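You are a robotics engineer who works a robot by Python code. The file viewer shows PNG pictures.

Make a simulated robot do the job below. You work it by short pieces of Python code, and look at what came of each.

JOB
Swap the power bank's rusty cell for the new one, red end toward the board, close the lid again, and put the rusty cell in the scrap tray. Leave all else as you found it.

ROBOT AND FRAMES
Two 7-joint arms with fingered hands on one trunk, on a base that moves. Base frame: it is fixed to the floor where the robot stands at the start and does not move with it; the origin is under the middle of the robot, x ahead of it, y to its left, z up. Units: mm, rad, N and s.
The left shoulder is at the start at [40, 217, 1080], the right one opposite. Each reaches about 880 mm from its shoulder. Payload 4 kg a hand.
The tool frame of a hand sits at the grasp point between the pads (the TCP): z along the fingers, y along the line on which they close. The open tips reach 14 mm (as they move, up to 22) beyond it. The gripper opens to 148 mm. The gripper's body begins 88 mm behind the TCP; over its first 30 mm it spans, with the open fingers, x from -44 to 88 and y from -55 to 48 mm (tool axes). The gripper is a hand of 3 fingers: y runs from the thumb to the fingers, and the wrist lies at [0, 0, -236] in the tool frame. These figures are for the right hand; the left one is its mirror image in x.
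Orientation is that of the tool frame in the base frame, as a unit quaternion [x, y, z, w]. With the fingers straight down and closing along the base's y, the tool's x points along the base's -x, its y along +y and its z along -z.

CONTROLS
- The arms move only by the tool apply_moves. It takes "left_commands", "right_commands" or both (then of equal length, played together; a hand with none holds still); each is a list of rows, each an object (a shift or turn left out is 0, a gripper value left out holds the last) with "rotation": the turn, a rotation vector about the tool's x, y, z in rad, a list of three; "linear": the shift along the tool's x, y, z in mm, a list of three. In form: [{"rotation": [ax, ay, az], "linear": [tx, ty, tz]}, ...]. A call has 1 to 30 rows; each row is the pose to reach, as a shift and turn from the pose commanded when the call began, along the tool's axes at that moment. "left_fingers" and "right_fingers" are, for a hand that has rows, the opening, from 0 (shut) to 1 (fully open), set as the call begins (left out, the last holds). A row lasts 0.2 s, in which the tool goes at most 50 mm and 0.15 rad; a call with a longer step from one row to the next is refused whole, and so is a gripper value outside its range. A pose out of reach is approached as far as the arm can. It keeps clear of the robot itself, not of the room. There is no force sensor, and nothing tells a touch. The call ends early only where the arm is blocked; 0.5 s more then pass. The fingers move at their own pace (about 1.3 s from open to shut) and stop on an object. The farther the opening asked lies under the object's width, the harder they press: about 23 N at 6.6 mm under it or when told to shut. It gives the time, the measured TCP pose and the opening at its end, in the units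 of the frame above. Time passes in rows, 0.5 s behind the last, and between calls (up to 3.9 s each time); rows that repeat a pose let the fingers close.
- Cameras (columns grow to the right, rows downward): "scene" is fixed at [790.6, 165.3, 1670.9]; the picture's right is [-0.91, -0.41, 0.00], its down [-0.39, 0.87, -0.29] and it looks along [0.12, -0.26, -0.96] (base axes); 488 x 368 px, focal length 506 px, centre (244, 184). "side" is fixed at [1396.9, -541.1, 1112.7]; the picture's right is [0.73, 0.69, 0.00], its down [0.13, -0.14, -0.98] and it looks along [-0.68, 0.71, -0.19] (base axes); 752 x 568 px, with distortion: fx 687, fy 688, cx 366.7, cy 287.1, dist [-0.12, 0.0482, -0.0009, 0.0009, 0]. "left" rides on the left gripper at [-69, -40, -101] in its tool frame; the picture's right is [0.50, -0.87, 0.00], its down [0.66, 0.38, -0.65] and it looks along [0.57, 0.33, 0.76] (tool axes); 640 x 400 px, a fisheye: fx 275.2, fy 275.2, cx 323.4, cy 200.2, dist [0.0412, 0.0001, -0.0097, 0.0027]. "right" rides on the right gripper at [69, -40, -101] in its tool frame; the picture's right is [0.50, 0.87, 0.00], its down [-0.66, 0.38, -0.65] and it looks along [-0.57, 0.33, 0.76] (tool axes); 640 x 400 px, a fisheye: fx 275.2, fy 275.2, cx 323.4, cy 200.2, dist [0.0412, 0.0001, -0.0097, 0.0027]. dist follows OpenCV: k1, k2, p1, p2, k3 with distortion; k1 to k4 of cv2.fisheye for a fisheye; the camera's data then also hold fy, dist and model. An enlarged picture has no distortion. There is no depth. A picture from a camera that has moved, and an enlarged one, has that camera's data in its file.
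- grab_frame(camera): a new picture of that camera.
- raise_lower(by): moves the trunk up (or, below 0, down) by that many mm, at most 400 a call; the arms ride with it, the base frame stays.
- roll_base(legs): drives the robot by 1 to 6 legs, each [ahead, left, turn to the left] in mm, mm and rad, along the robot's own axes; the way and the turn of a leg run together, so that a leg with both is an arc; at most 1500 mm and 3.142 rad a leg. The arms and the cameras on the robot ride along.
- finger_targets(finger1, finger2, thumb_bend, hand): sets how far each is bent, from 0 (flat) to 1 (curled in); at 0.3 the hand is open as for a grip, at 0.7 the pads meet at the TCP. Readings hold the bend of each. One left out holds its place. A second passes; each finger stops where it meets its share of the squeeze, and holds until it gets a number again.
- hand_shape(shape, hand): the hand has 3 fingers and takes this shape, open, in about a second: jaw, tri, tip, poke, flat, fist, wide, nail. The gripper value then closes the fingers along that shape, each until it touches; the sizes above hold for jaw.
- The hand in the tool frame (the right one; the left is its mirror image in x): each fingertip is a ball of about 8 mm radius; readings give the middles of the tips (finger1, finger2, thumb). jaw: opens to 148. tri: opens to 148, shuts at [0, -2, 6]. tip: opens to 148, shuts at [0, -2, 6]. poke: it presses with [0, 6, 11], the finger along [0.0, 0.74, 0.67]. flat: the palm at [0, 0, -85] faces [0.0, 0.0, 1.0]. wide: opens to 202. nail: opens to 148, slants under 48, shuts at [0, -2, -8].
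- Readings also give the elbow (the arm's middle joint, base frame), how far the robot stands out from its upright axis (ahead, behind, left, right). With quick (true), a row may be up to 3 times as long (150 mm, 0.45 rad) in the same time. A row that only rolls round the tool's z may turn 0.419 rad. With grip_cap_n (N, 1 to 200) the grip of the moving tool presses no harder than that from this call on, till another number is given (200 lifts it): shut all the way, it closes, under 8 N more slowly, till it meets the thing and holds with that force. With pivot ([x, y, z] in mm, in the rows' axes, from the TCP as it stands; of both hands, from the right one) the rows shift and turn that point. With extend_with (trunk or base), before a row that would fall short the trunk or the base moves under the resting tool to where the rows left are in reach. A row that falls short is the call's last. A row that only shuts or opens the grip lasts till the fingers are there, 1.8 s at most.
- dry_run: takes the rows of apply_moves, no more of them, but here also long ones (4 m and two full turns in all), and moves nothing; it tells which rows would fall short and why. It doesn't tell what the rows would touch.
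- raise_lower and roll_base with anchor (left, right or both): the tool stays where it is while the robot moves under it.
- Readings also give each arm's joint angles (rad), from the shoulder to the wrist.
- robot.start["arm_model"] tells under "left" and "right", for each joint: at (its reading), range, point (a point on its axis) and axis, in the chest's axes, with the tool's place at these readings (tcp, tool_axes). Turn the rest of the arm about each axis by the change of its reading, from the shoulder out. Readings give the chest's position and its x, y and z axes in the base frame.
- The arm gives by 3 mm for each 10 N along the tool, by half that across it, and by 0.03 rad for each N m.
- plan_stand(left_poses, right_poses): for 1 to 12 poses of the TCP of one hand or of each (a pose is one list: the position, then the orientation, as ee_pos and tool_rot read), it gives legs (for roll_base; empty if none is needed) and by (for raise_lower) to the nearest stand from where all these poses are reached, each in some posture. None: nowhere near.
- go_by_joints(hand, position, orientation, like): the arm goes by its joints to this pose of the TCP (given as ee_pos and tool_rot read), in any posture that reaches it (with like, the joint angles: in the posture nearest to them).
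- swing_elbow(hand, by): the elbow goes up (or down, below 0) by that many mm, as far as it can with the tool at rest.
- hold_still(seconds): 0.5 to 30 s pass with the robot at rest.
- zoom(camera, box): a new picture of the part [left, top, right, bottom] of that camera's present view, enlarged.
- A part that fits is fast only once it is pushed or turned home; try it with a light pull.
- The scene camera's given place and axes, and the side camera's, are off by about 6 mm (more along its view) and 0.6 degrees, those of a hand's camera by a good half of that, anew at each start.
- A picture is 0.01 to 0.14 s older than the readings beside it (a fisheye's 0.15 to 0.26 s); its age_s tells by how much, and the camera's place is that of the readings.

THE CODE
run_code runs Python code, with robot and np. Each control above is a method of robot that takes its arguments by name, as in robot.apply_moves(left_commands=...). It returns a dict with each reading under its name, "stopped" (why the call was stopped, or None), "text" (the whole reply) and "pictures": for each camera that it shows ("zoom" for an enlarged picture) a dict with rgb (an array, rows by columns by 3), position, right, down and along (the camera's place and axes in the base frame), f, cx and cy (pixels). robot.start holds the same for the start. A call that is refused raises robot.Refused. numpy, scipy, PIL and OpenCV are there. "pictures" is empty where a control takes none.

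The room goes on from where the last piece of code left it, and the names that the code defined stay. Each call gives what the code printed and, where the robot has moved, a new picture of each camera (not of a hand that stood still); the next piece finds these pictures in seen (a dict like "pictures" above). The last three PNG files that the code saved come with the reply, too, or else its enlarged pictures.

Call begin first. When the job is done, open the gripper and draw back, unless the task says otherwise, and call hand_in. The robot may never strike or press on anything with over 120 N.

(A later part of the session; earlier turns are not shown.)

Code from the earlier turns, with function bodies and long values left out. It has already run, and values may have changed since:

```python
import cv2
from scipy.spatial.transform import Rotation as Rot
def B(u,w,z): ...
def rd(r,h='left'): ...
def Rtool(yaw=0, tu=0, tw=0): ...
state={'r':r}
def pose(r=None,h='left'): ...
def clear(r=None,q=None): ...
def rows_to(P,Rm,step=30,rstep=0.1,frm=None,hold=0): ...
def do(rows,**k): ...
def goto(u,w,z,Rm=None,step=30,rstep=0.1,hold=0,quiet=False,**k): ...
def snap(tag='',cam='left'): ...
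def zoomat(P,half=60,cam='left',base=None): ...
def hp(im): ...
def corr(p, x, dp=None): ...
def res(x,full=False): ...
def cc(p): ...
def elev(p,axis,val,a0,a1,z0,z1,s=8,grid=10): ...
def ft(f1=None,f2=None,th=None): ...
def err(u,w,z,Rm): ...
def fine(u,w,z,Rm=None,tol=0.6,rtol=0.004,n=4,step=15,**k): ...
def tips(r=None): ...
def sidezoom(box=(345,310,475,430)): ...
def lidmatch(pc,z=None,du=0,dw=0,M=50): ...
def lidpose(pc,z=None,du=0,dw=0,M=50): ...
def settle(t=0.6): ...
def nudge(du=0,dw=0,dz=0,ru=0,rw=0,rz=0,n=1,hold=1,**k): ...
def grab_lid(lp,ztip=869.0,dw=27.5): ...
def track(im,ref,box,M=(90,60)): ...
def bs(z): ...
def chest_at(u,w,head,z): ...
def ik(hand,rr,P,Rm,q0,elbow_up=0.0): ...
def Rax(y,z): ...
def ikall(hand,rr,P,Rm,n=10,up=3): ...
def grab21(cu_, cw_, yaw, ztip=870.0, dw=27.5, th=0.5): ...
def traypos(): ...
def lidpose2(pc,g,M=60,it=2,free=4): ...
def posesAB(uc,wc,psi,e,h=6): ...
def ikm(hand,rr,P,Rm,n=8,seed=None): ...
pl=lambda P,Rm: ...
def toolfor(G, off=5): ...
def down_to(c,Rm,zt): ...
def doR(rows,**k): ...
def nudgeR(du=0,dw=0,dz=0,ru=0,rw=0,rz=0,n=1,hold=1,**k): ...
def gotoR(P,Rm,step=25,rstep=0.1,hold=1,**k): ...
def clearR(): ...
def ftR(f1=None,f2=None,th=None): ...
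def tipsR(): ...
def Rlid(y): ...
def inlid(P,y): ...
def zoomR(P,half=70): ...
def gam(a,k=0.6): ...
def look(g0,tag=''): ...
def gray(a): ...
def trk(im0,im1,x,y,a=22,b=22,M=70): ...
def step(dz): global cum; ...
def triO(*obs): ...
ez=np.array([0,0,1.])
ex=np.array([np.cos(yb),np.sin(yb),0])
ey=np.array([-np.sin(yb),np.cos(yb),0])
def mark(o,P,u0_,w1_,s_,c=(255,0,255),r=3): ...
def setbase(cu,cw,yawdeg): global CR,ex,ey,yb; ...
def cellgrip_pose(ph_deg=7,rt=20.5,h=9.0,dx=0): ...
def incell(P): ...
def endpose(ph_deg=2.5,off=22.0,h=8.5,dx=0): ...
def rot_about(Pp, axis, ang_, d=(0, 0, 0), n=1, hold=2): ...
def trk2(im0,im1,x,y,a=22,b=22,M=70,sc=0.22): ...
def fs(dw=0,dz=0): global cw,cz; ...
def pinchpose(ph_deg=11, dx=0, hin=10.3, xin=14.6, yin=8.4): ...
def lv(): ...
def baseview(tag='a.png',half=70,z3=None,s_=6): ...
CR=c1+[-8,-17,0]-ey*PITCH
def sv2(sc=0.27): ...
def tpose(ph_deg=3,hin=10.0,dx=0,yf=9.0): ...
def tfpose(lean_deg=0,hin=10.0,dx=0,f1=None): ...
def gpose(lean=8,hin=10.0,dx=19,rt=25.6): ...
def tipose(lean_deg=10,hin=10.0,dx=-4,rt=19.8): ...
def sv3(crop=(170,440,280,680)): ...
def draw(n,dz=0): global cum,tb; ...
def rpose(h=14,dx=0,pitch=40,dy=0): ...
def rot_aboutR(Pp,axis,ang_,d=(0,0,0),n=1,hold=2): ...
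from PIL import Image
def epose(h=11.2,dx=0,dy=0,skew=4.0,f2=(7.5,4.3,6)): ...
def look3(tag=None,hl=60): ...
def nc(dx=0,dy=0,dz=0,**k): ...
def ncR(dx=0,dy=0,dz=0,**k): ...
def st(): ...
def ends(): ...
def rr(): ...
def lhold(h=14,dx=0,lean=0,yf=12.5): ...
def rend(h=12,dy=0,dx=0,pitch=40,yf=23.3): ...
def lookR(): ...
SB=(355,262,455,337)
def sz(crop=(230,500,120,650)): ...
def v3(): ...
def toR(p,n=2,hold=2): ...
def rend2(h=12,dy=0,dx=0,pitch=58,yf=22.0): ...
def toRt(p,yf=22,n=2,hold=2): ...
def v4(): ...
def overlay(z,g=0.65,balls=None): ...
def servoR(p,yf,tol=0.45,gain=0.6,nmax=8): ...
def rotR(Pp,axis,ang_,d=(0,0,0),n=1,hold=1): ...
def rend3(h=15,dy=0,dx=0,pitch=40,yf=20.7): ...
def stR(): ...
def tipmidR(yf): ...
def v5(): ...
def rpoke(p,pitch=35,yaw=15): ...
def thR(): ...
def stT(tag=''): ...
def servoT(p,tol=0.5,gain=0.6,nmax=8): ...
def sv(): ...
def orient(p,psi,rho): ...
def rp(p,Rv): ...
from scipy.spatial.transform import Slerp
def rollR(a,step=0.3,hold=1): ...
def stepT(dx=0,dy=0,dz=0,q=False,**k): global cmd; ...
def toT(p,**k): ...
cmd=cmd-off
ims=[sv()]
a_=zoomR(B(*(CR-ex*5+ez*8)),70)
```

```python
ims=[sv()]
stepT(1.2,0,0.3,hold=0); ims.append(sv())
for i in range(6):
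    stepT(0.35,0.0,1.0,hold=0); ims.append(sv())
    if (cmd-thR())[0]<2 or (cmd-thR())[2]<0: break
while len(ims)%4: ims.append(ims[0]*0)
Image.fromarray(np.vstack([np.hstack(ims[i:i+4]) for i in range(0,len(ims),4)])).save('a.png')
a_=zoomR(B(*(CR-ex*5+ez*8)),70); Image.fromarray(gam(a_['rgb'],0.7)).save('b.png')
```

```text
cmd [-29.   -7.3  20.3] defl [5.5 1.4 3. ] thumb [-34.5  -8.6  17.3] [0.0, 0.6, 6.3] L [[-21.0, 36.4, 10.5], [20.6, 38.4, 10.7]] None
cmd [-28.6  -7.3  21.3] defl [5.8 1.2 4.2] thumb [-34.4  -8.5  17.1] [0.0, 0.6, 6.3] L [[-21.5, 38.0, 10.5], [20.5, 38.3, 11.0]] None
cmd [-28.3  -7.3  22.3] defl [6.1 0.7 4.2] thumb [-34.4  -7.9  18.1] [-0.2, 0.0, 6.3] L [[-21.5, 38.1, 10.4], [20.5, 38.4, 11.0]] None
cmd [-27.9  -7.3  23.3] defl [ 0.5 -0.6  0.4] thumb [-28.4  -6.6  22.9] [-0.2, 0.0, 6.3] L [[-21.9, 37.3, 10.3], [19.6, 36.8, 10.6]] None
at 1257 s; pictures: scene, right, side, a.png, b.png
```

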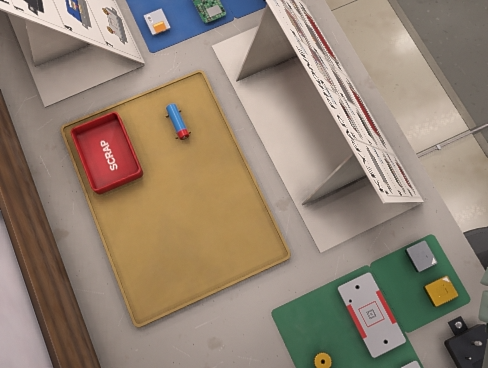

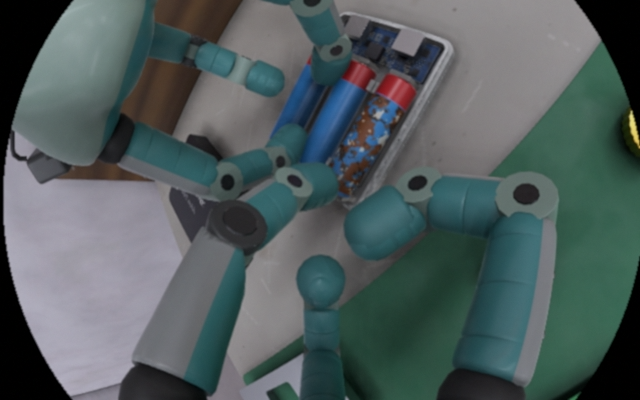

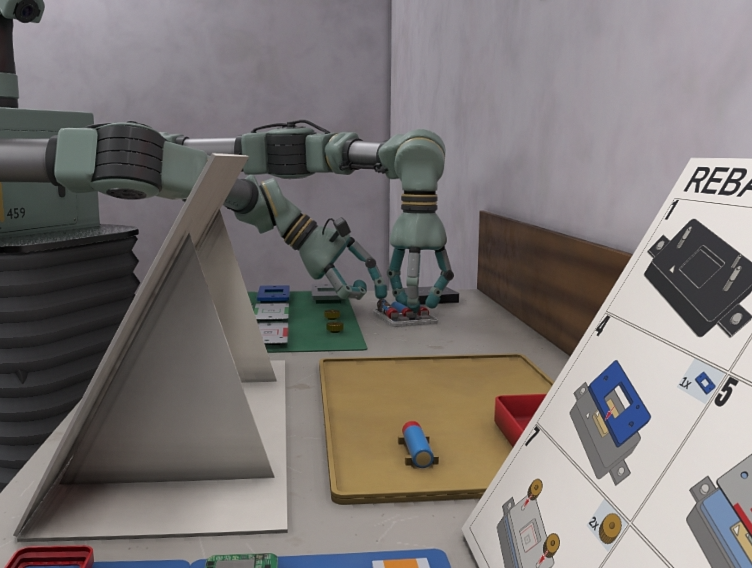

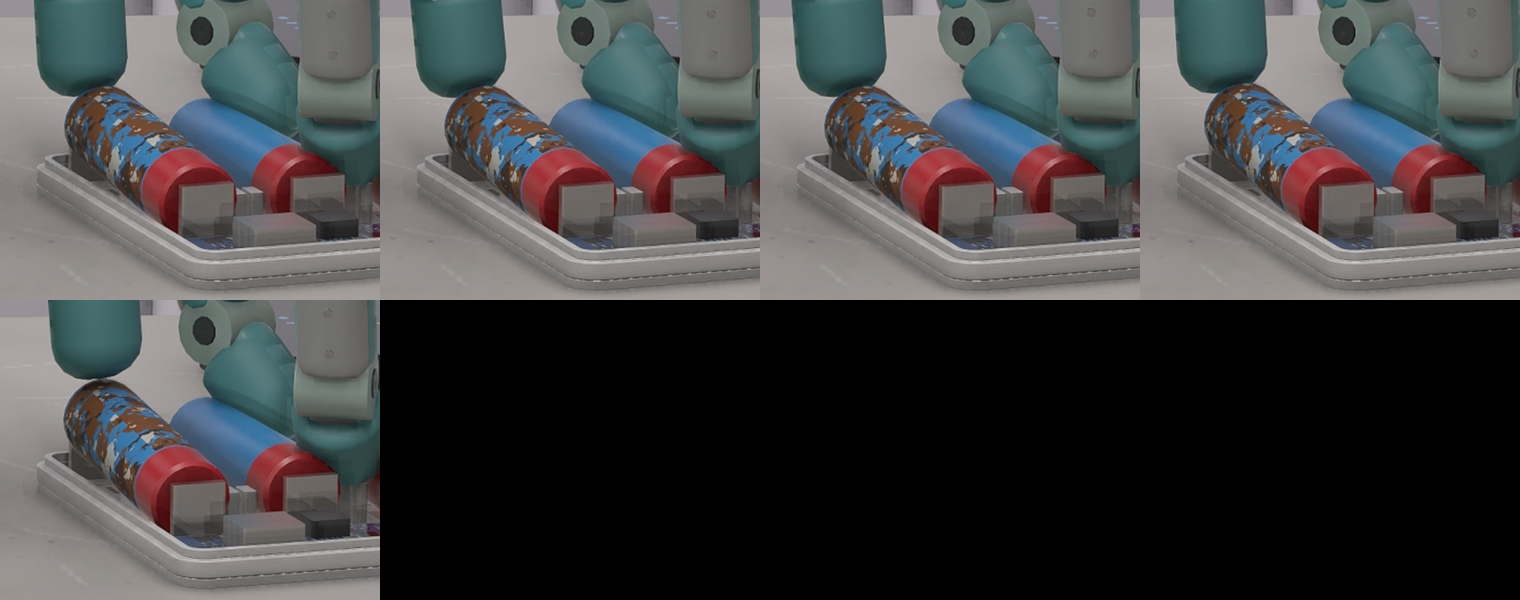

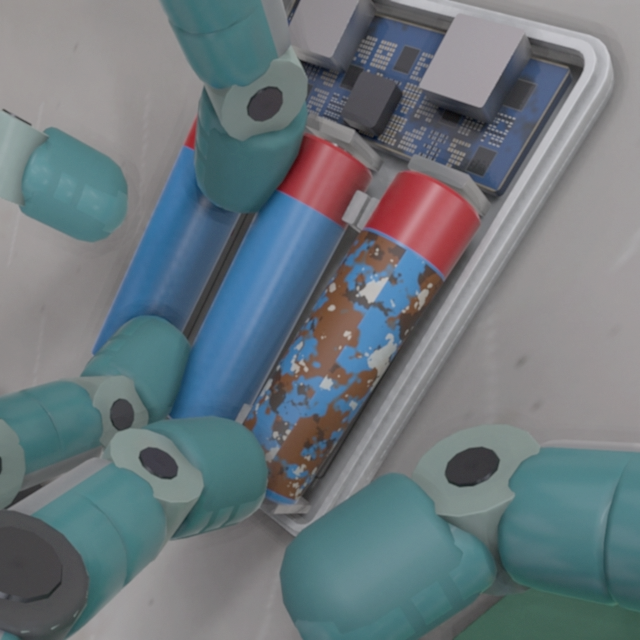

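```python
toT((-30,-7,30),hold=0); toT((-46,-6,32),hold=1)
z3=baseview(half=100)
a_=zoomR(B(*(CR-ex*25+ez*8)),40); Image.fromarray(gam(a_['rgb'],0.7)).save('b.png')
Image.fromarray(gam(sidezoom(SB)['rgb'],0.8)).save('c.png')
```

```text
cmd [-30.  -7.  30.] defl [ 2.2 -0.8  0.9] thumb [-32.2  -6.2  29.1] [-0.2, 0.0, 6.3] L [[-21.7, 37.4, 10.0], [19.8, 36.7, 10.5]] None
cmd [-46.  -6.  32.] defl [ 1.4 -0.4  0.2] thumb [-47.4  -5.6  31.8] [-0.2, 0.0, 6.3] L [[-21.4, 37.9, 10.5], [21.2, 37.7, 10.9]] None
at 1259 s; pictures: scene, right, side, a.png, b.png, c.png
```

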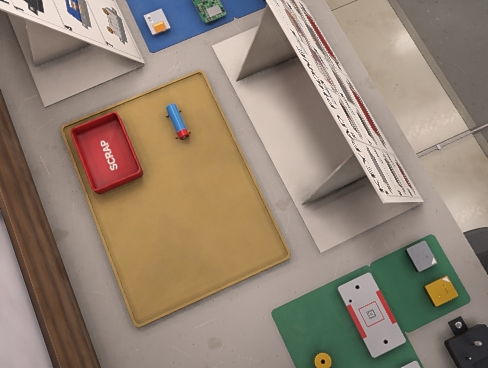

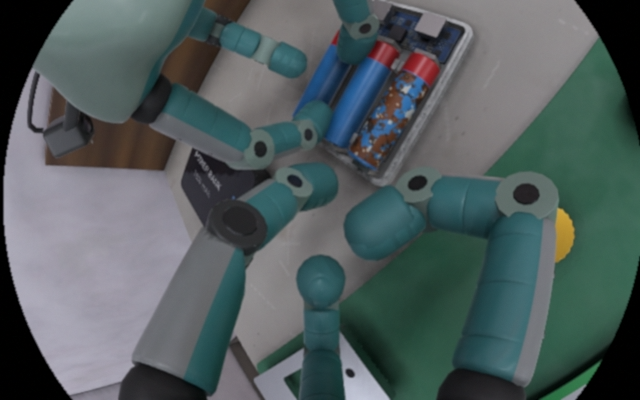

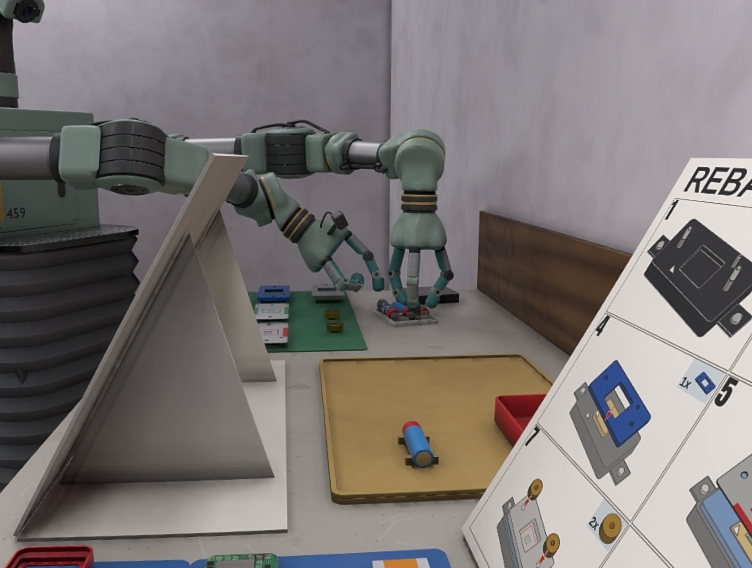

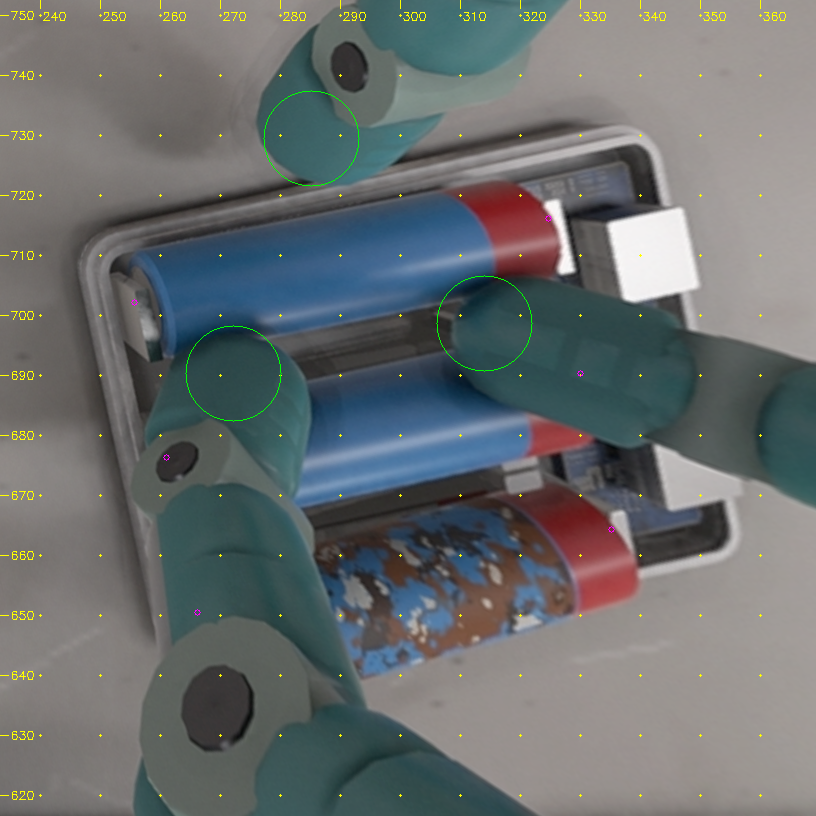

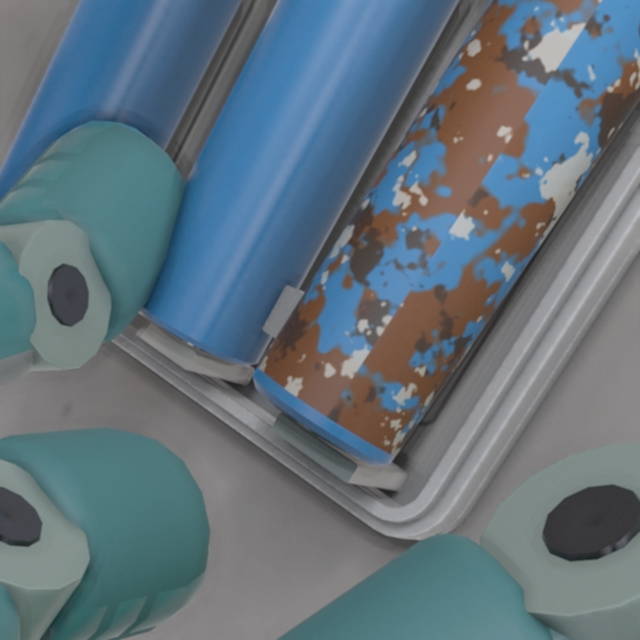

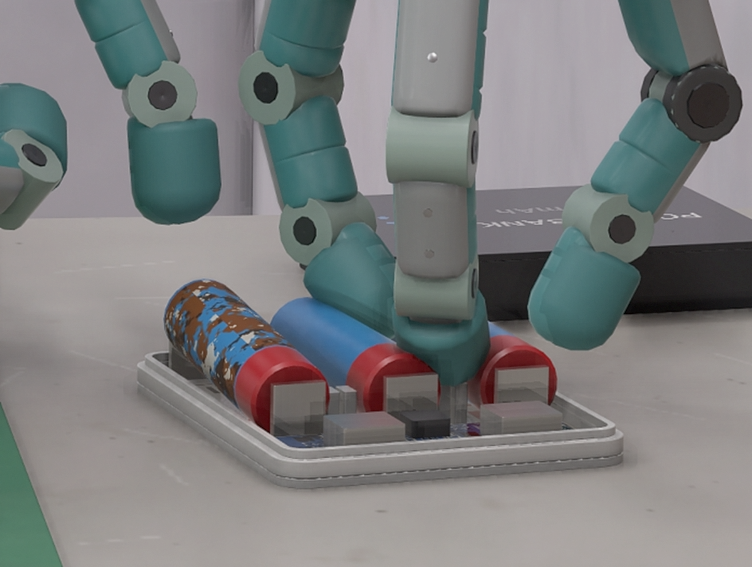

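```python
c_=CR+np.array([0.1,-3.2,0]); setbase(c_[0],c_[1],11.5); E=np.stack([ex,ey,ez])
Rv=orient(38,5,0); TIPP=np.array([-0.2,0.1,6.0])
P,Rm=rp((-47,-1,28),Rv); gotoR(P,Rm,step=10,rstep=0.08,hold=2)
cmd=thR().copy(); log=[]
for p in [(-47,0,25),(-47,0,22),(-47,0,19),(-46,0,16),(-45,0,14)]: toT(p,hold=1,q=True)
off=np.mean(log,0); print(np.round(log,1),off); cmd=cmd-off
toT((-44,0,12),hold=1)
for i in range(7): stepT(1.5,hold=0)
Image.fromarray(v5()).save('a.png')
```

```text
t 1260.7 stopped None | robot [151.9, -133.8, 0.311] uw [202.42  -0.97] trunk [-284.0, 222.0]
right tcp uwz [256.88 639.85 892.3 ] y [0.176, -0.588, -0.789] z [-0.222, 0.757, -0.614] grip 0.0 elbow [ 497.23  274.12 1100.3 ] q [1.564, -0.22, -1.843, 1.227, 1.056, -0.785, -1.852]
clearR [161, 141, 244]
[[ 0.2 -0.6 -0.5]
 [-0.8  1.1 -0.2]
 [ 1.   0.4 -0.4]
 [-0.6 -0.4 -0.3]
 [ 0.6 -0.3  0.4]] [ 0.08  0.05 -0.24]
cmd [-44.   0.  12.] defl [-0.5  1.   1.3] thumb [-43.5  -1.   10.7] [-0.2, 0.0, 6.3] L [[-20.9, 41.5, 9.0], [19.5, 40.2, 10.2]] None
cmd [-42.5   0.   12. ] defl [ 0.5 -0.3  0.6] thumb [-43.    0.3  11.4] [-0.2, 0.0, 6.3] L [[-20.9, 41.5, 9.0], [21.2, 41.0, 10.2]] None
cmd [-41.   0.  12.] defl [-1.3  0.2  0.1] thumb [-39.7  -0.2  11.9] [-0.2, 0.0, 6.3] L [[-21.2, 41.4, 9.1], [20.9, 40.9, 10.2]] None
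cmd [-39.5   0.   12. ] defl [-1.3 -0.7 -0.3] thumb [-38.2   0.7  12.3] [-0.2, 0.0, 6.3] L [[-21.0, 41.3, 9.2], [21.1, 40.8, 10.3]] None
cmd [-38.   0.  12.] defl [-0.8 -0.3 -0.4] thumb [-37.2   0.3  12.4] [-0.2, 0.0, 6.3] L [[-21.2, 41.2, 9.6], [20.9, 40.8, 10.6]] None
cmd [-36.5   0.   12. ] defl [0.4 1.2 1.6] thumb [-36.9  -1.2  10.4] [-0.2, 0.0, 6.3] L [[-21.0, 41.3, 9.4], [21.1, 40.9, 10.5]] None
cmd [-35.   0.  12.] defl [ 0.6 -0.1  0.3] thumb [-35.6   0.1  11.7] [-0.2, 0.0, 6.3] L [[-21.1, 41.3, 9.0], [21.0, 40.7, 10.3]] None
cmd [-33.5   0.   12. ] defl [ 1.8 -0.  -0. ] thumb [-35.3   0.   12. ] [-0.2, 0.0, 6.3] L [[-21.0, 41.3, 8.9], [21.1, 40.7, 10.2]] None
at 1271 s; pictures: scene, right, side, a.png
```

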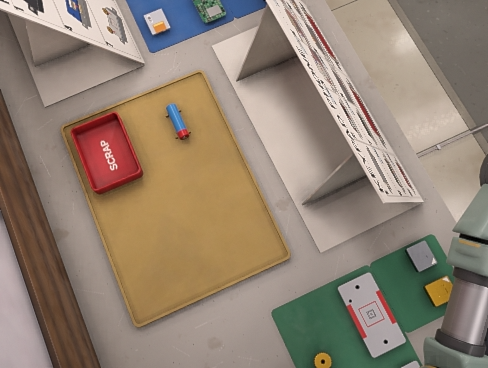

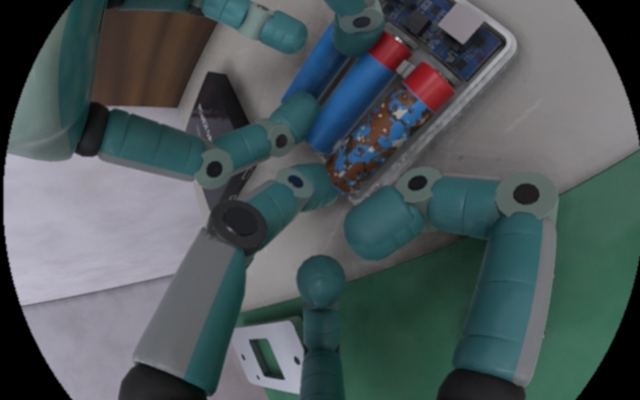

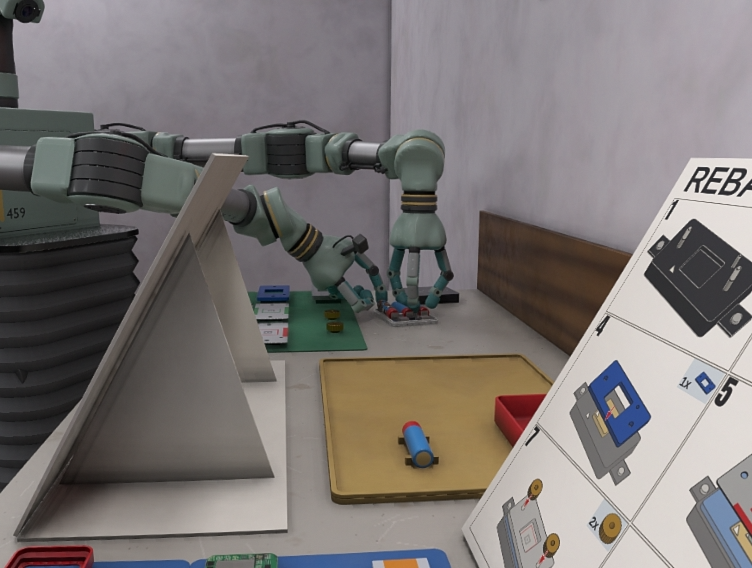

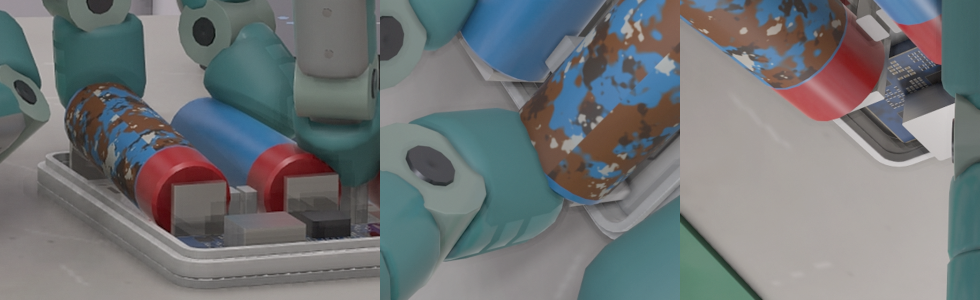

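```python
ims=[sv()]
stepT(1.5,0,0,hold=0); stepT(1.5,0,0.5,hold=0); ims.append(sv())
for i in range(10):
    stepT(0.25,-0.1,1.0,hold=0); ims.append(sv())
    if (cmd-thR())[0]<1 or (cmd-thR())[2]>5.5: break
while len(ims)%4: ims.append(ims[0]*0)
Image.fromarray(np.vstack([np.hstack(ims[i:i+4]) for i in range(0,len(ims),4)])).save('a.png')
a_=zoomR(B(*(CR-ex*5+ez*8)),70); Image.fromarray(gam(a_['rgb'],0.7)).save('b.png')
```

```text
cmd [-32.   0.  12.] defl [ 3.2 -0.2 -0. ] thumb [-35.2   0.2  12. ] [-0.2, 0.0, 6.3] L [[-21.0, 41.3, 8.9], [21.1, 40.7, 10.2]] None
cmd [-30.5   0.   12.5] defl [ 3.4 -0.7  1. ] thumb [-33.9   0.7  11.5] [-0.2, 0.0, 6.3] L [[-19.6, 41.3, 8.5], [21.4, 41.1, 9.8]] None
cmd [-30.2  -0.1  13.5] defl [ 4.  -0.5  0.7] thumb [-34.2   0.4  12.8] [-0.2, 0.0, 6.3] L [[-19.6, 42.7, 8.8], [22.2, 42.7, 9.2]] None
cmd [-30.   -0.2  14.5] defl [3.8 0.8 0.5] thumb [-33.8  -1.   14. ] [-0.1, 0.3, 4.9] L [[-18.7, 41.8, 9.5], [22.1, 42.6, 9.4]] None
cmd [-29.8  -0.3  15.5] defl [ 2.2 -0.7  2.8] thumb [-31.9   0.4  12.7] [0.7, -0.2, 6.3] L [[-19.7, 42.6, 8.7], [23.1, 42.2, 8.3]] None
cmd [-29.5  -0.4  16.5] defl [ 2.4 -0.8  3.7] thumb [-31.9   0.4  12.8] [0.7, -0.2, 6.3] L [[-19.9, 42.6, 8.4], [22.9, 42.3, 8.0]] None
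cmd [-29.2  -0.5  17.5] defl [ 2.  -1.1  3.3] thumb [-31.3   0.6  14.2] [0.7, -0.2, 6.3] L [[-20.1, 42.5, 8.6], [23.1, 41.9, 8.9]] None
cmd [-29.   -0.6  18.5] defl [ 2.2 -1.3  3.8] thumb [-31.2   0.7  14.7] [0.7, -0.2, 6.3] L [[-20.2, 42.5, 8.6], [23.0, 41.8, 8.9]] None
cmd [-28.8  -0.7  19.5] defl [ 3.7 -0.3 -0.6] thumb [-32.5  -0.4  20.1] [-0.7, -1.8, 6.1] L [[-19.8, 42.5, 8.8], [23.1, 41.7, 9.9]] None
cmd [-28.5  -0.8  20.5] defl [-1.7 -0.5 -1.8] thumb [-26.8  -0.3  22.3] [-0.2, -1.9, 6.8] L [[-19.5, 42.3, 8.9], [23.4, 41.5, 9.8]] None
at 1277 s; pictures: scene, right, side, a.png, b.png
```

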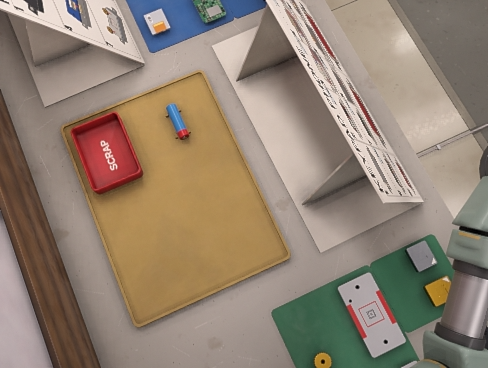

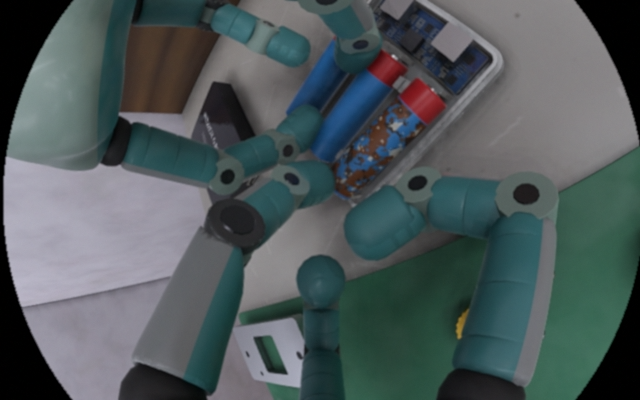

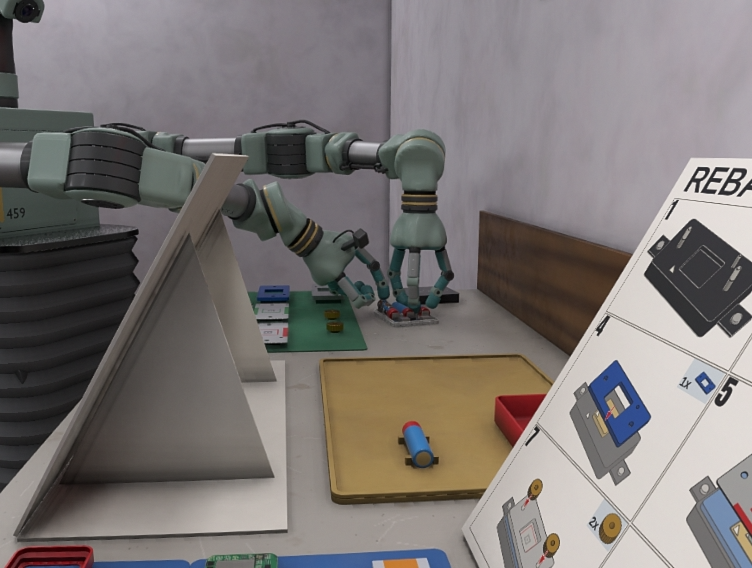

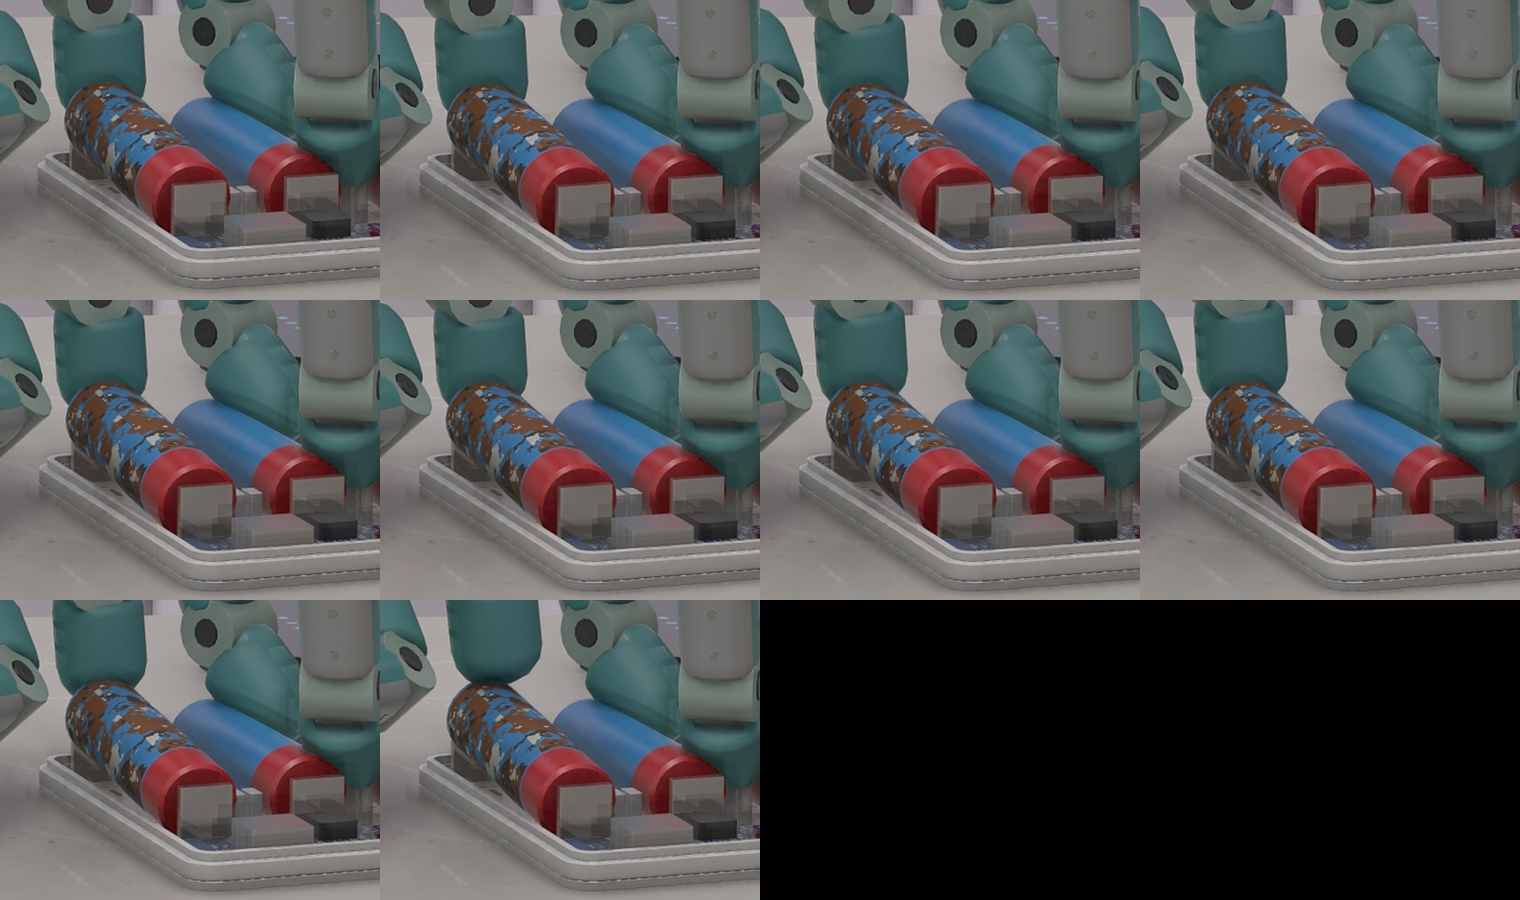

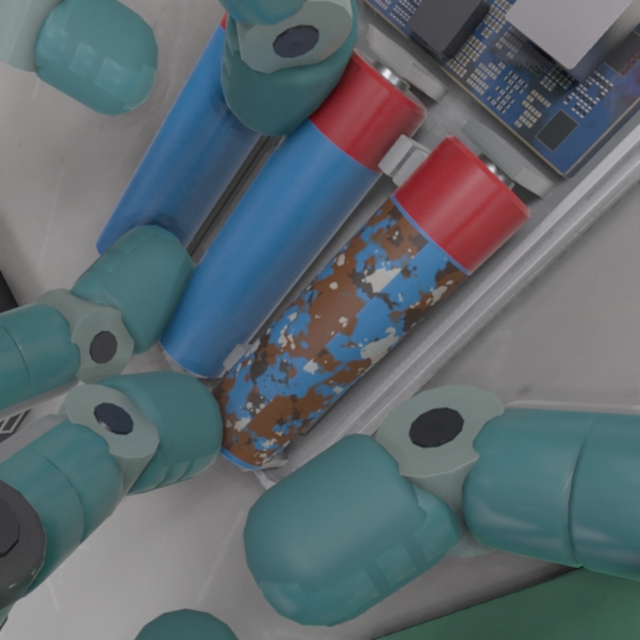

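```python
toT((-28,-3,34),hold=0); toT((-20,-22,42),n=2,hold=1)
r=robot.swing_elbow(hand='right',by=130); state['r']=r; rd(r,'right'); print(clearR())
Rv=orient(38,20,-12)
P,Rm=rp((42,-14,40),Rv)
P0,Rm0=pose(h='right'); sl=Slerp([0,1],Rot.from_matrix([Rm0,Rm]))
print(robot.dry_run(right_commands=rows_to(P,Rm,15,0.1,frm=pose(h='right'),hold=1))['text'][:300])
for k in (0.5,0.75,1.0):
    r=gotoR(P0+(P-P0)*k,sl(k).as_matrix(),step=12,rstep=0.1)
    if r['stopped'] or min(clearR())<100: break
stT()
z3=baseview(half=100)
```

```text
cmd [-28.  -3.  34.] defl [-0.8  3.1  1.6] thumb [-27.2  -6.1  32.4] [0.5, 1.9, 4.5] L [[-19.8, 42.4, 8.8], [23.1, 41.6, 9.7]] None
cmd [-20. -22.  42.] defl [-0.7  0.9  0.1] thumb [-19.3 -22.9  41.9] [0.1, 0.4, 6.0] L [[-19.3, 40.9, 10.2], [23.7, 41.5, 10.7]] None
t 1280.7 stopped None | robot [151.9, -133.8, 0.311] uw [202.42  -0.97] trunk [-284.0, 222.0]
right tcp uwz [288.08 623.41 906.8 ] y [0.174, -0.587, -0.791] z [-0.222, 0.759, -0.612] grip 0.0 elbow [ 451.51  267.67 1225.2 ] q [1.979, -0.346, -2.426, 1.37, 0.679, -0.34, -1.035]
[245, 180, 210]
every row is in reach
right fingertips at the last pose, as now bent (base frame): [[694.0, 224.0, 913.0], [663.0, 234.0, 920.0], [686.0, 264.0, 900.0]]
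t 1281.9 stopped None | robot [151.9, -133.8, 0.311] uw [202.42  -0.97] trunk [-284.0, 222.0]
right tcp uwz [317.37 635.16 904.9 ] y [0.154, -0.606, -0.78] z [-0.319, 0.717, -0.62] grip 0.0 elbow [ 483.02  265.17 1213.6 ] q [1.923, -0.262, -2.442, 1.271, 0.572, -0.094, -1.131]
clearR [228, 133, 162]
t 1283.1 stopped None | robot [151.9, -133.8, 0.311] uw [202.42  -0.97] trunk [-284.0, 222.0]
right tcp uwz [332.4  639.38 905.9 ] y [0.147, -0.614, -0.775] z [-0.367, 0.694, -0.619] grip 0.0 elbow [ 495.86  265.36 1206.4 ] q [1.899, -0.229, -2.454, 1.21, 0.522, 0.035, -1.173]
clearR [222, 110, 139]
t 1284.0 stopped None | robot [151.9, -133.8, 0.311] uw [202.42  -0.97] trunk [-284.0, 222.0]
right tcp uwz [347.52 644.87 902.3 ] y [0.139, -0.622, -0.771] z [-0.41, 0.672, -0.616] grip 0.0 elbow [ 507.04  260.91 1193.4 ] q [1.868, -0.202, -2.468, 1.138, 0.471, 0.168, -1.21]
clearR [215, 87, 120]
 thumb [ 42.5 -14.3  37.3] [0.1, 0.4, 6.0] L [[-21.3, 40.3, 8.5], [21.1, 38.9, 9.1]] None
at 1284 s; pictures: scene, right, side, a.png
```

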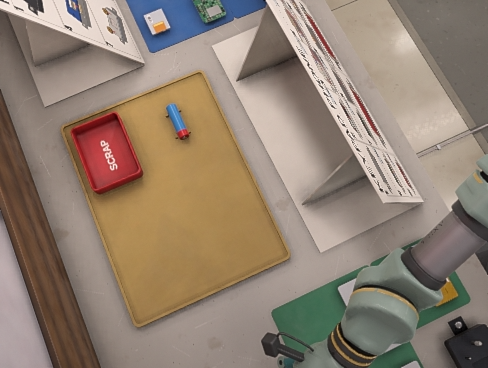

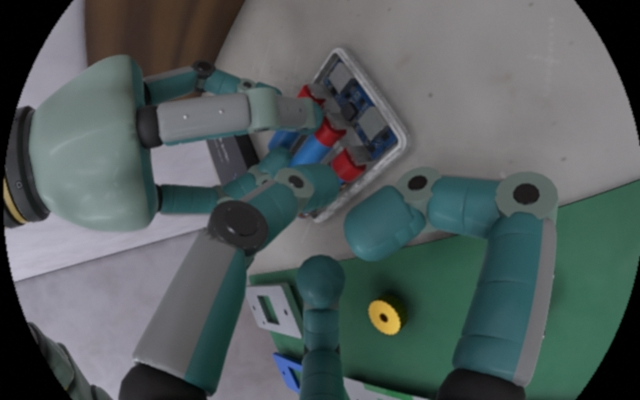

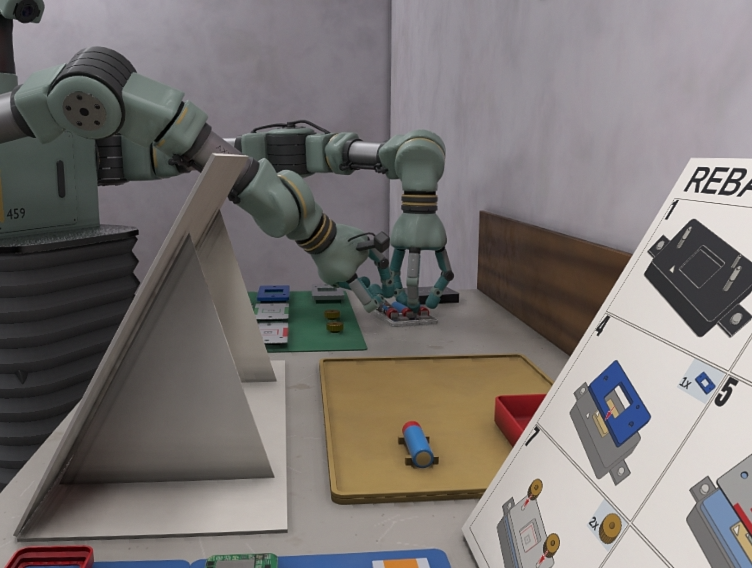

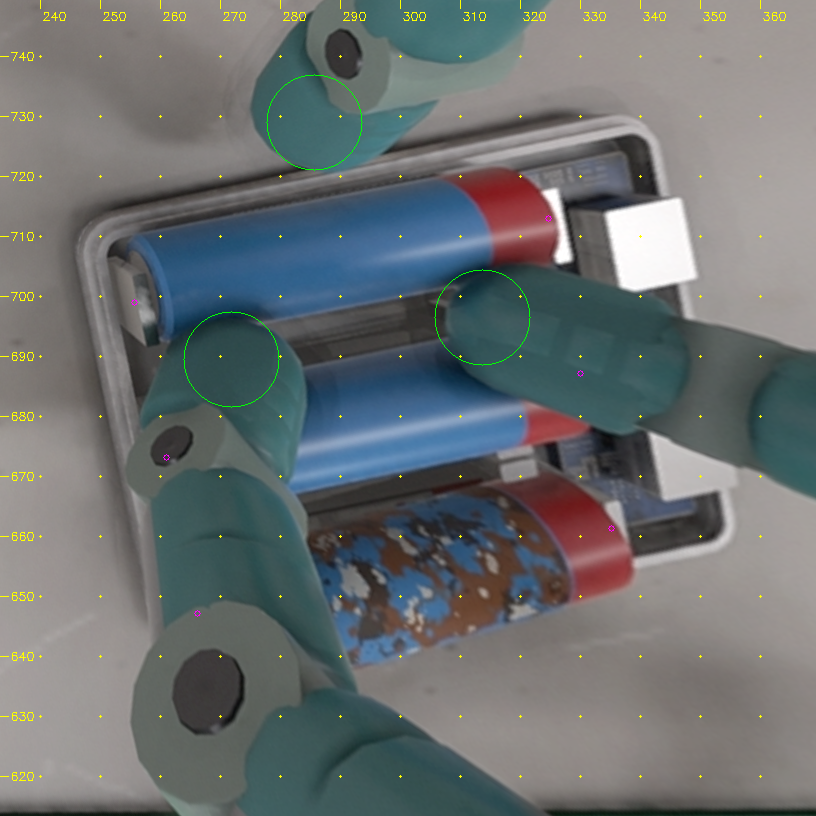

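```python
c_=CR+np.array([0.5,-1.2,0]); setbase(c_[0],c_[1],11.3); E=np.stack([ex,ey,ez])
cmd=thR().copy(); log=[]
for p in [(45,-10,32),(46,-8,27),(46,-7,22),(46,-7,18),(46,-7,15),(45,-7,14)]: toT(p,hold=1,q=True)
off=np.mean(log,0); print(np.round(log,1),off); cmd=cmd-off
toT((44,-7,12),hold=1); print(clearR())
for i in range(5): stepT(-1.5,hold=0)
def v6():
    a=zoomR(B(*(CR+ex*30+ez*8)),36); d=cc(zoomat(B(*(CR+ex*33+ez*8)),26)); s_=sv()
    return np.hstack([s_,cv2.resize(gam(a['rgb'],0.7),(300,300)),cv2.resize(gam(d['rgb'],0.7),(300,300))])
Image.fromarray(v6()).save('a.png')
```

```text
[[ 0.4 -1.1 -1.6]
 [ 0.4 -0.1 -2.8]
 [-0.1  0.2 -1.7]
 [ 0.5 -1.8 -2. ]
 [-0.2  1.3 -2.5]
 [ 0.5 -0.1 -3. ]] [ 0.26 -0.26 -2.25]
cmd [44. -7. 12.] defl [ 0.2 -0.2 -1. ] thumb [43.8 -6.8 13. ] [0.1, 0.4, 6.0] L [[-22.0, 41.5, 8.9], [20.5, 41.7, 9.6]] None
[197, 83, 131]
cmd [42.5 -7.  12. ] defl [0.4 0.1 0.7] thumb [42.1 -7.1 11.3] [0.1, 0.4, 6.0] L [[-22.0, 41.5, 8.8], [20.5, 41.7, 9.5]] None
cmd [41. -7. 12.] defl [-0.9  0.2  1.2] thumb [41.9 -7.2 10.8] [0.1, 0.4, 6.0] L [[-22.5, 41.5, 8.7], [20.1, 41.6, 9.2]] None
cmd [39.5 -7.  12. ] defl [-2.5  0.5  1.8] thumb [42.  -7.5 10.2] [0.6, 1.4, 6.2] L [[-20.4, 43.6, 9.0], [21.1, 42.4, 10.1]] None
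cmd [38. -7. 12.] defl [-4.   0.5  1.8] thumb [42.  -7.5 10.2] [0.6, 1.4, 6.2] L [[-20.4, 43.7, 8.9], [21.1, 42.5, 10.0]] None
cmd [36.5 -7.  12. ] defl [-3.6  0.2  1.9] thumb [40.1 -7.2 10.1] [0.6, 1.4, 6.2] L [[-21.9, 43.9, 9.3], [19.3, 42.7, 9.5]] None
at 1293 s; pictures: scene, right, side, a.png
```

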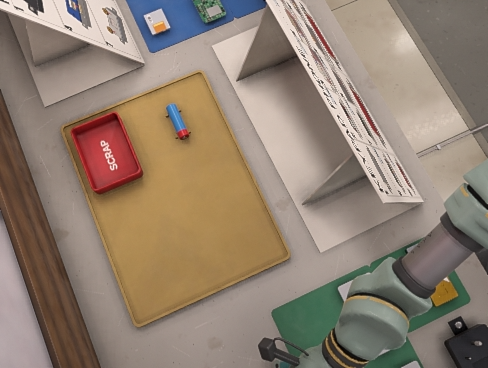

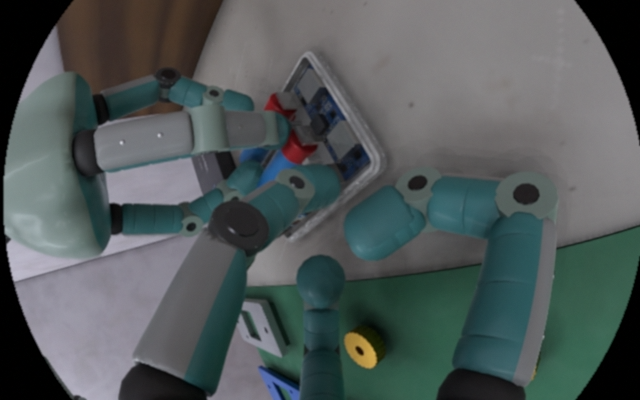

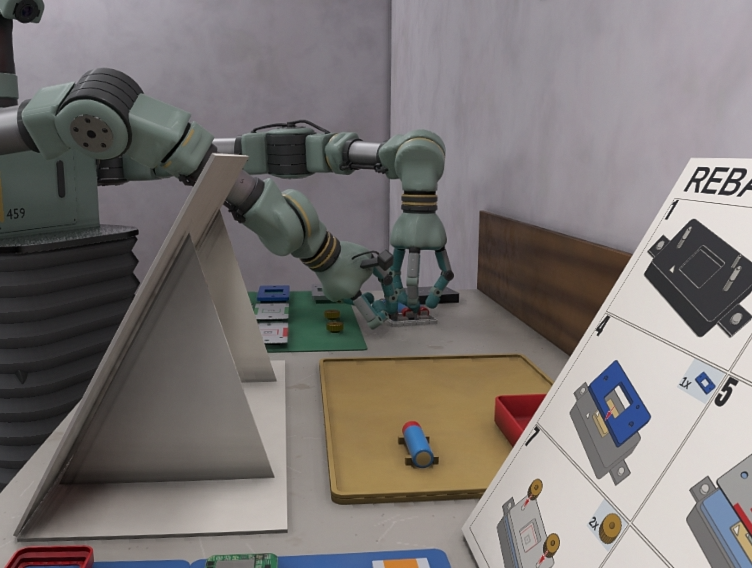

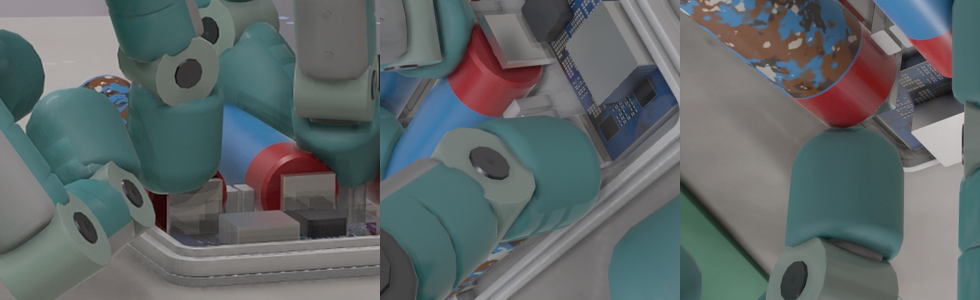

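```python
toT((43,-7,12),hold=0); toT((43,-7,14.5),hold=1)
for i in range(5): stepT(-1.3,hold=0)
Image.fromarray(v6()).save('a.png')
```

```text
cmd [43. -7. 12.] defl [ 1.7 -3.2 -1.7] thumb [41.3 -3.8 13.7] [0.1, -2.1, 5.8] L [[-22.4, 44.6, 9.5], [19.5, 42.6, 9.2]] None
cmd [43.  -7.  14.5] defl [-1.4 -1.3  0.8] thumb [44.4 -5.7 13.7] [0.1, -0.2, 5.5] L [[-22.1, 42.0, 8.2], [18.9, 42.0, 9.1]] None
cmd [41.7 -7.  14.5] defl [-0.7 -0.9  0.5] thumb [42.4 -6.1 14. ] [0.1, -0.2, 5.5] L [[-22.2, 42.1, 8.2], [18.8, 42.1, 9.1]] None
cmd [40.4 -7.  14.5] defl [-0.9 -1.6  0.5] thumb [41.3 -5.4 14. ] [0.1, -0.2, 5.5] L [[-22.5, 42.4, 8.3], [20.4, 43.6, 8.9]] None
cmd [39.1 -7.  14.5] defl [-1.9 -1.4 -0.7] thumb [41.  -5.6 15.2] [0.1, -0.2, 5.5] L [[-23.1, 42.6, 7.7], [19.6, 42.0, 7.7]] None
cmd [37.8 -7.  14.5] defl [ 2.2  1.  -0.1] thumb [35.6 -8.  14.6] [-0.4, 1.2, 5.0] L [[-22.0, 43.0, 6.8], [19.8, 41.9, 8.1]] None
cmd [36.5 -7.  14.5] defl [ 0.6 -0.7 -0.2] thumb [35.9 -6.3 14.7] [-0.2, -0.1, 6.0] L [[-23.0, 42.8, 7.4], [20.4, 43.4, 7.4]] None
at 1297 s; pictures: scene, side, a.png
```

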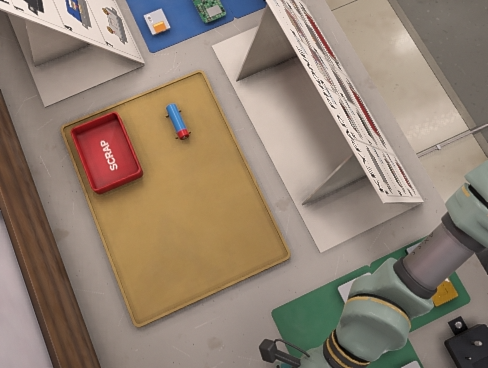

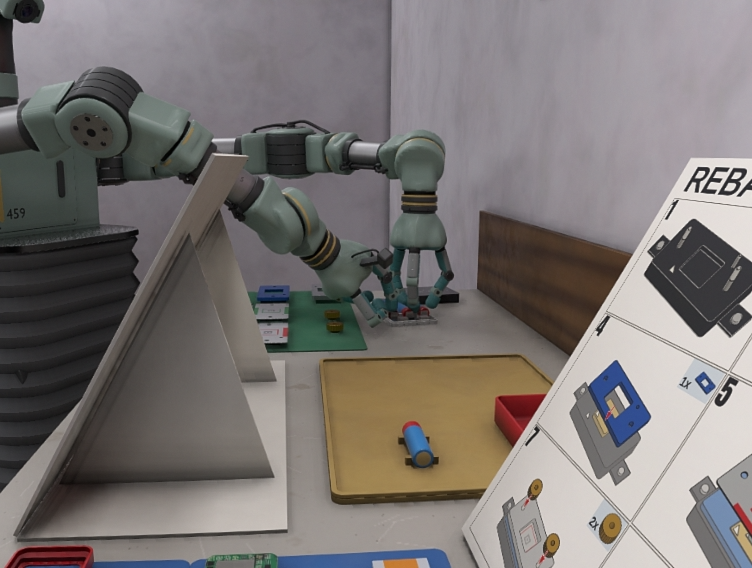

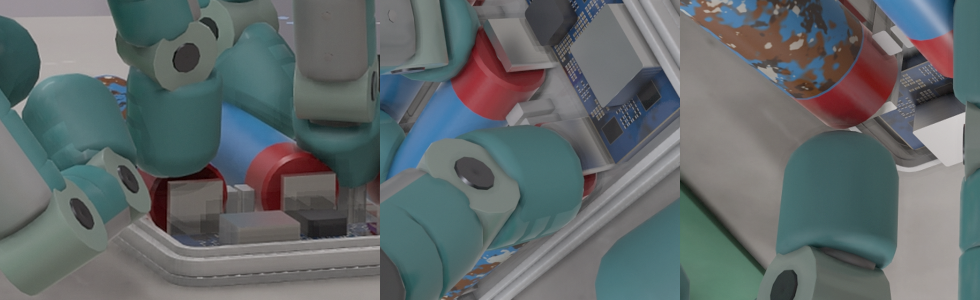

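```python
toT((37,-7,16.5),hold=0); toT((44,-7.5,16),hold=0); toT((43.5,-7.5,11.5),hold=0); toT((41.3,-7.5,11.3),hold=0); toT((40.5,-7.5,10.3),hold=1)
ims=[sv()]
for x in (38.5,36.5,35,33.5):
    toT((x,-7.5+(40.5-x)*0.1,10.3),hold=0); ims.append(sv())
while len(ims)%3: ims.append(ims[0]*0)
Image.fromarray(np.vstack([np.hstack(ims[i:i+3]) for i in range(0,len(ims),3)])).save('a.png')
Image.fromarray(v6()).save('b.png')
```

```text
cmd [37.  -7.  16.5] defl [ 2.1 -1.1  1.2] thumb [34.9 -5.9 15.3] [-0.2, -0.1, 6.0] L [[-22.9, 42.8, 7.4], [20.5, 43.4, 7.4]] None
cmd [44.  -7.5 16. ] defl [ 1.6 -0.1 -0.3] thumb [42.4 -7.4 16.3] [-0.2, -0.1, 6.0] L [[-22.8, 42.9, 7.6], [20.6, 43.4, 7.6]] None
cmd [43.5 -7.5 11.5] defl [ 1.4  0.5 -0.8] thumb [42.1 -8.  12.3] [-0.2, -0.1, 6.0] L [[-22.9, 42.8, 7.6], [20.5, 43.4, 7.6]] None
cmd [41.3 -7.5 11.3] defl [ 1.1 -0.2 -0.4] thumb [40.2 -7.3 11.7] [-0.2, -0.1, 6.0] L [[-22.9, 42.8, 7.5], [20.5, 43.4, 7.5]] None
cmd [40.5 -7.5 10.3] defl [ 0.4 -0.  -0.9] thumb [40.1 -7.5 11.2] [-0.2, -0.1, 6.0] L [[-23.2, 43.0, 7.3], [20.2, 43.7, 7.3]] None
cmd [38.5 -7.3 10.3] defl [-1.3 -0.3  0.5] thumb [39.8 -7.   9.8] [-0.2, -0.1, 6.0] L [[-23.0, 42.9, 7.4], [20.4, 43.4, 7.4]] None
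cmd [36.5 -7.1 10.3] defl [-3.1 -0.4  0.1] thumb [39.6 -6.7 10.2] [-0.2, -0.1, 6.0] L [[-22.8, 42.9, 7.4], [20.6, 43.4, 7.4]] None
cmd [35.  -7.  10.3] defl [-4.5 -0.3 -0. ] thumb [39.5 -6.7 10.3] [-0.2, -0.1, 6.0] L [[-22.8, 42.9, 7.4], [20.6, 43.4, 7.4]] None
cmd [33.5 -6.8 10.3] defl [-5.6 -0.5 -0.5] thumb [39.1 -6.3 10.8] [-0.2, -0.1, 6.0] L [[-22.8, 42.9, 7.4], [20.6, 43.4, 7.4]] None
at 1303 s; pictures: scene, right, side, a.png, b.png
```

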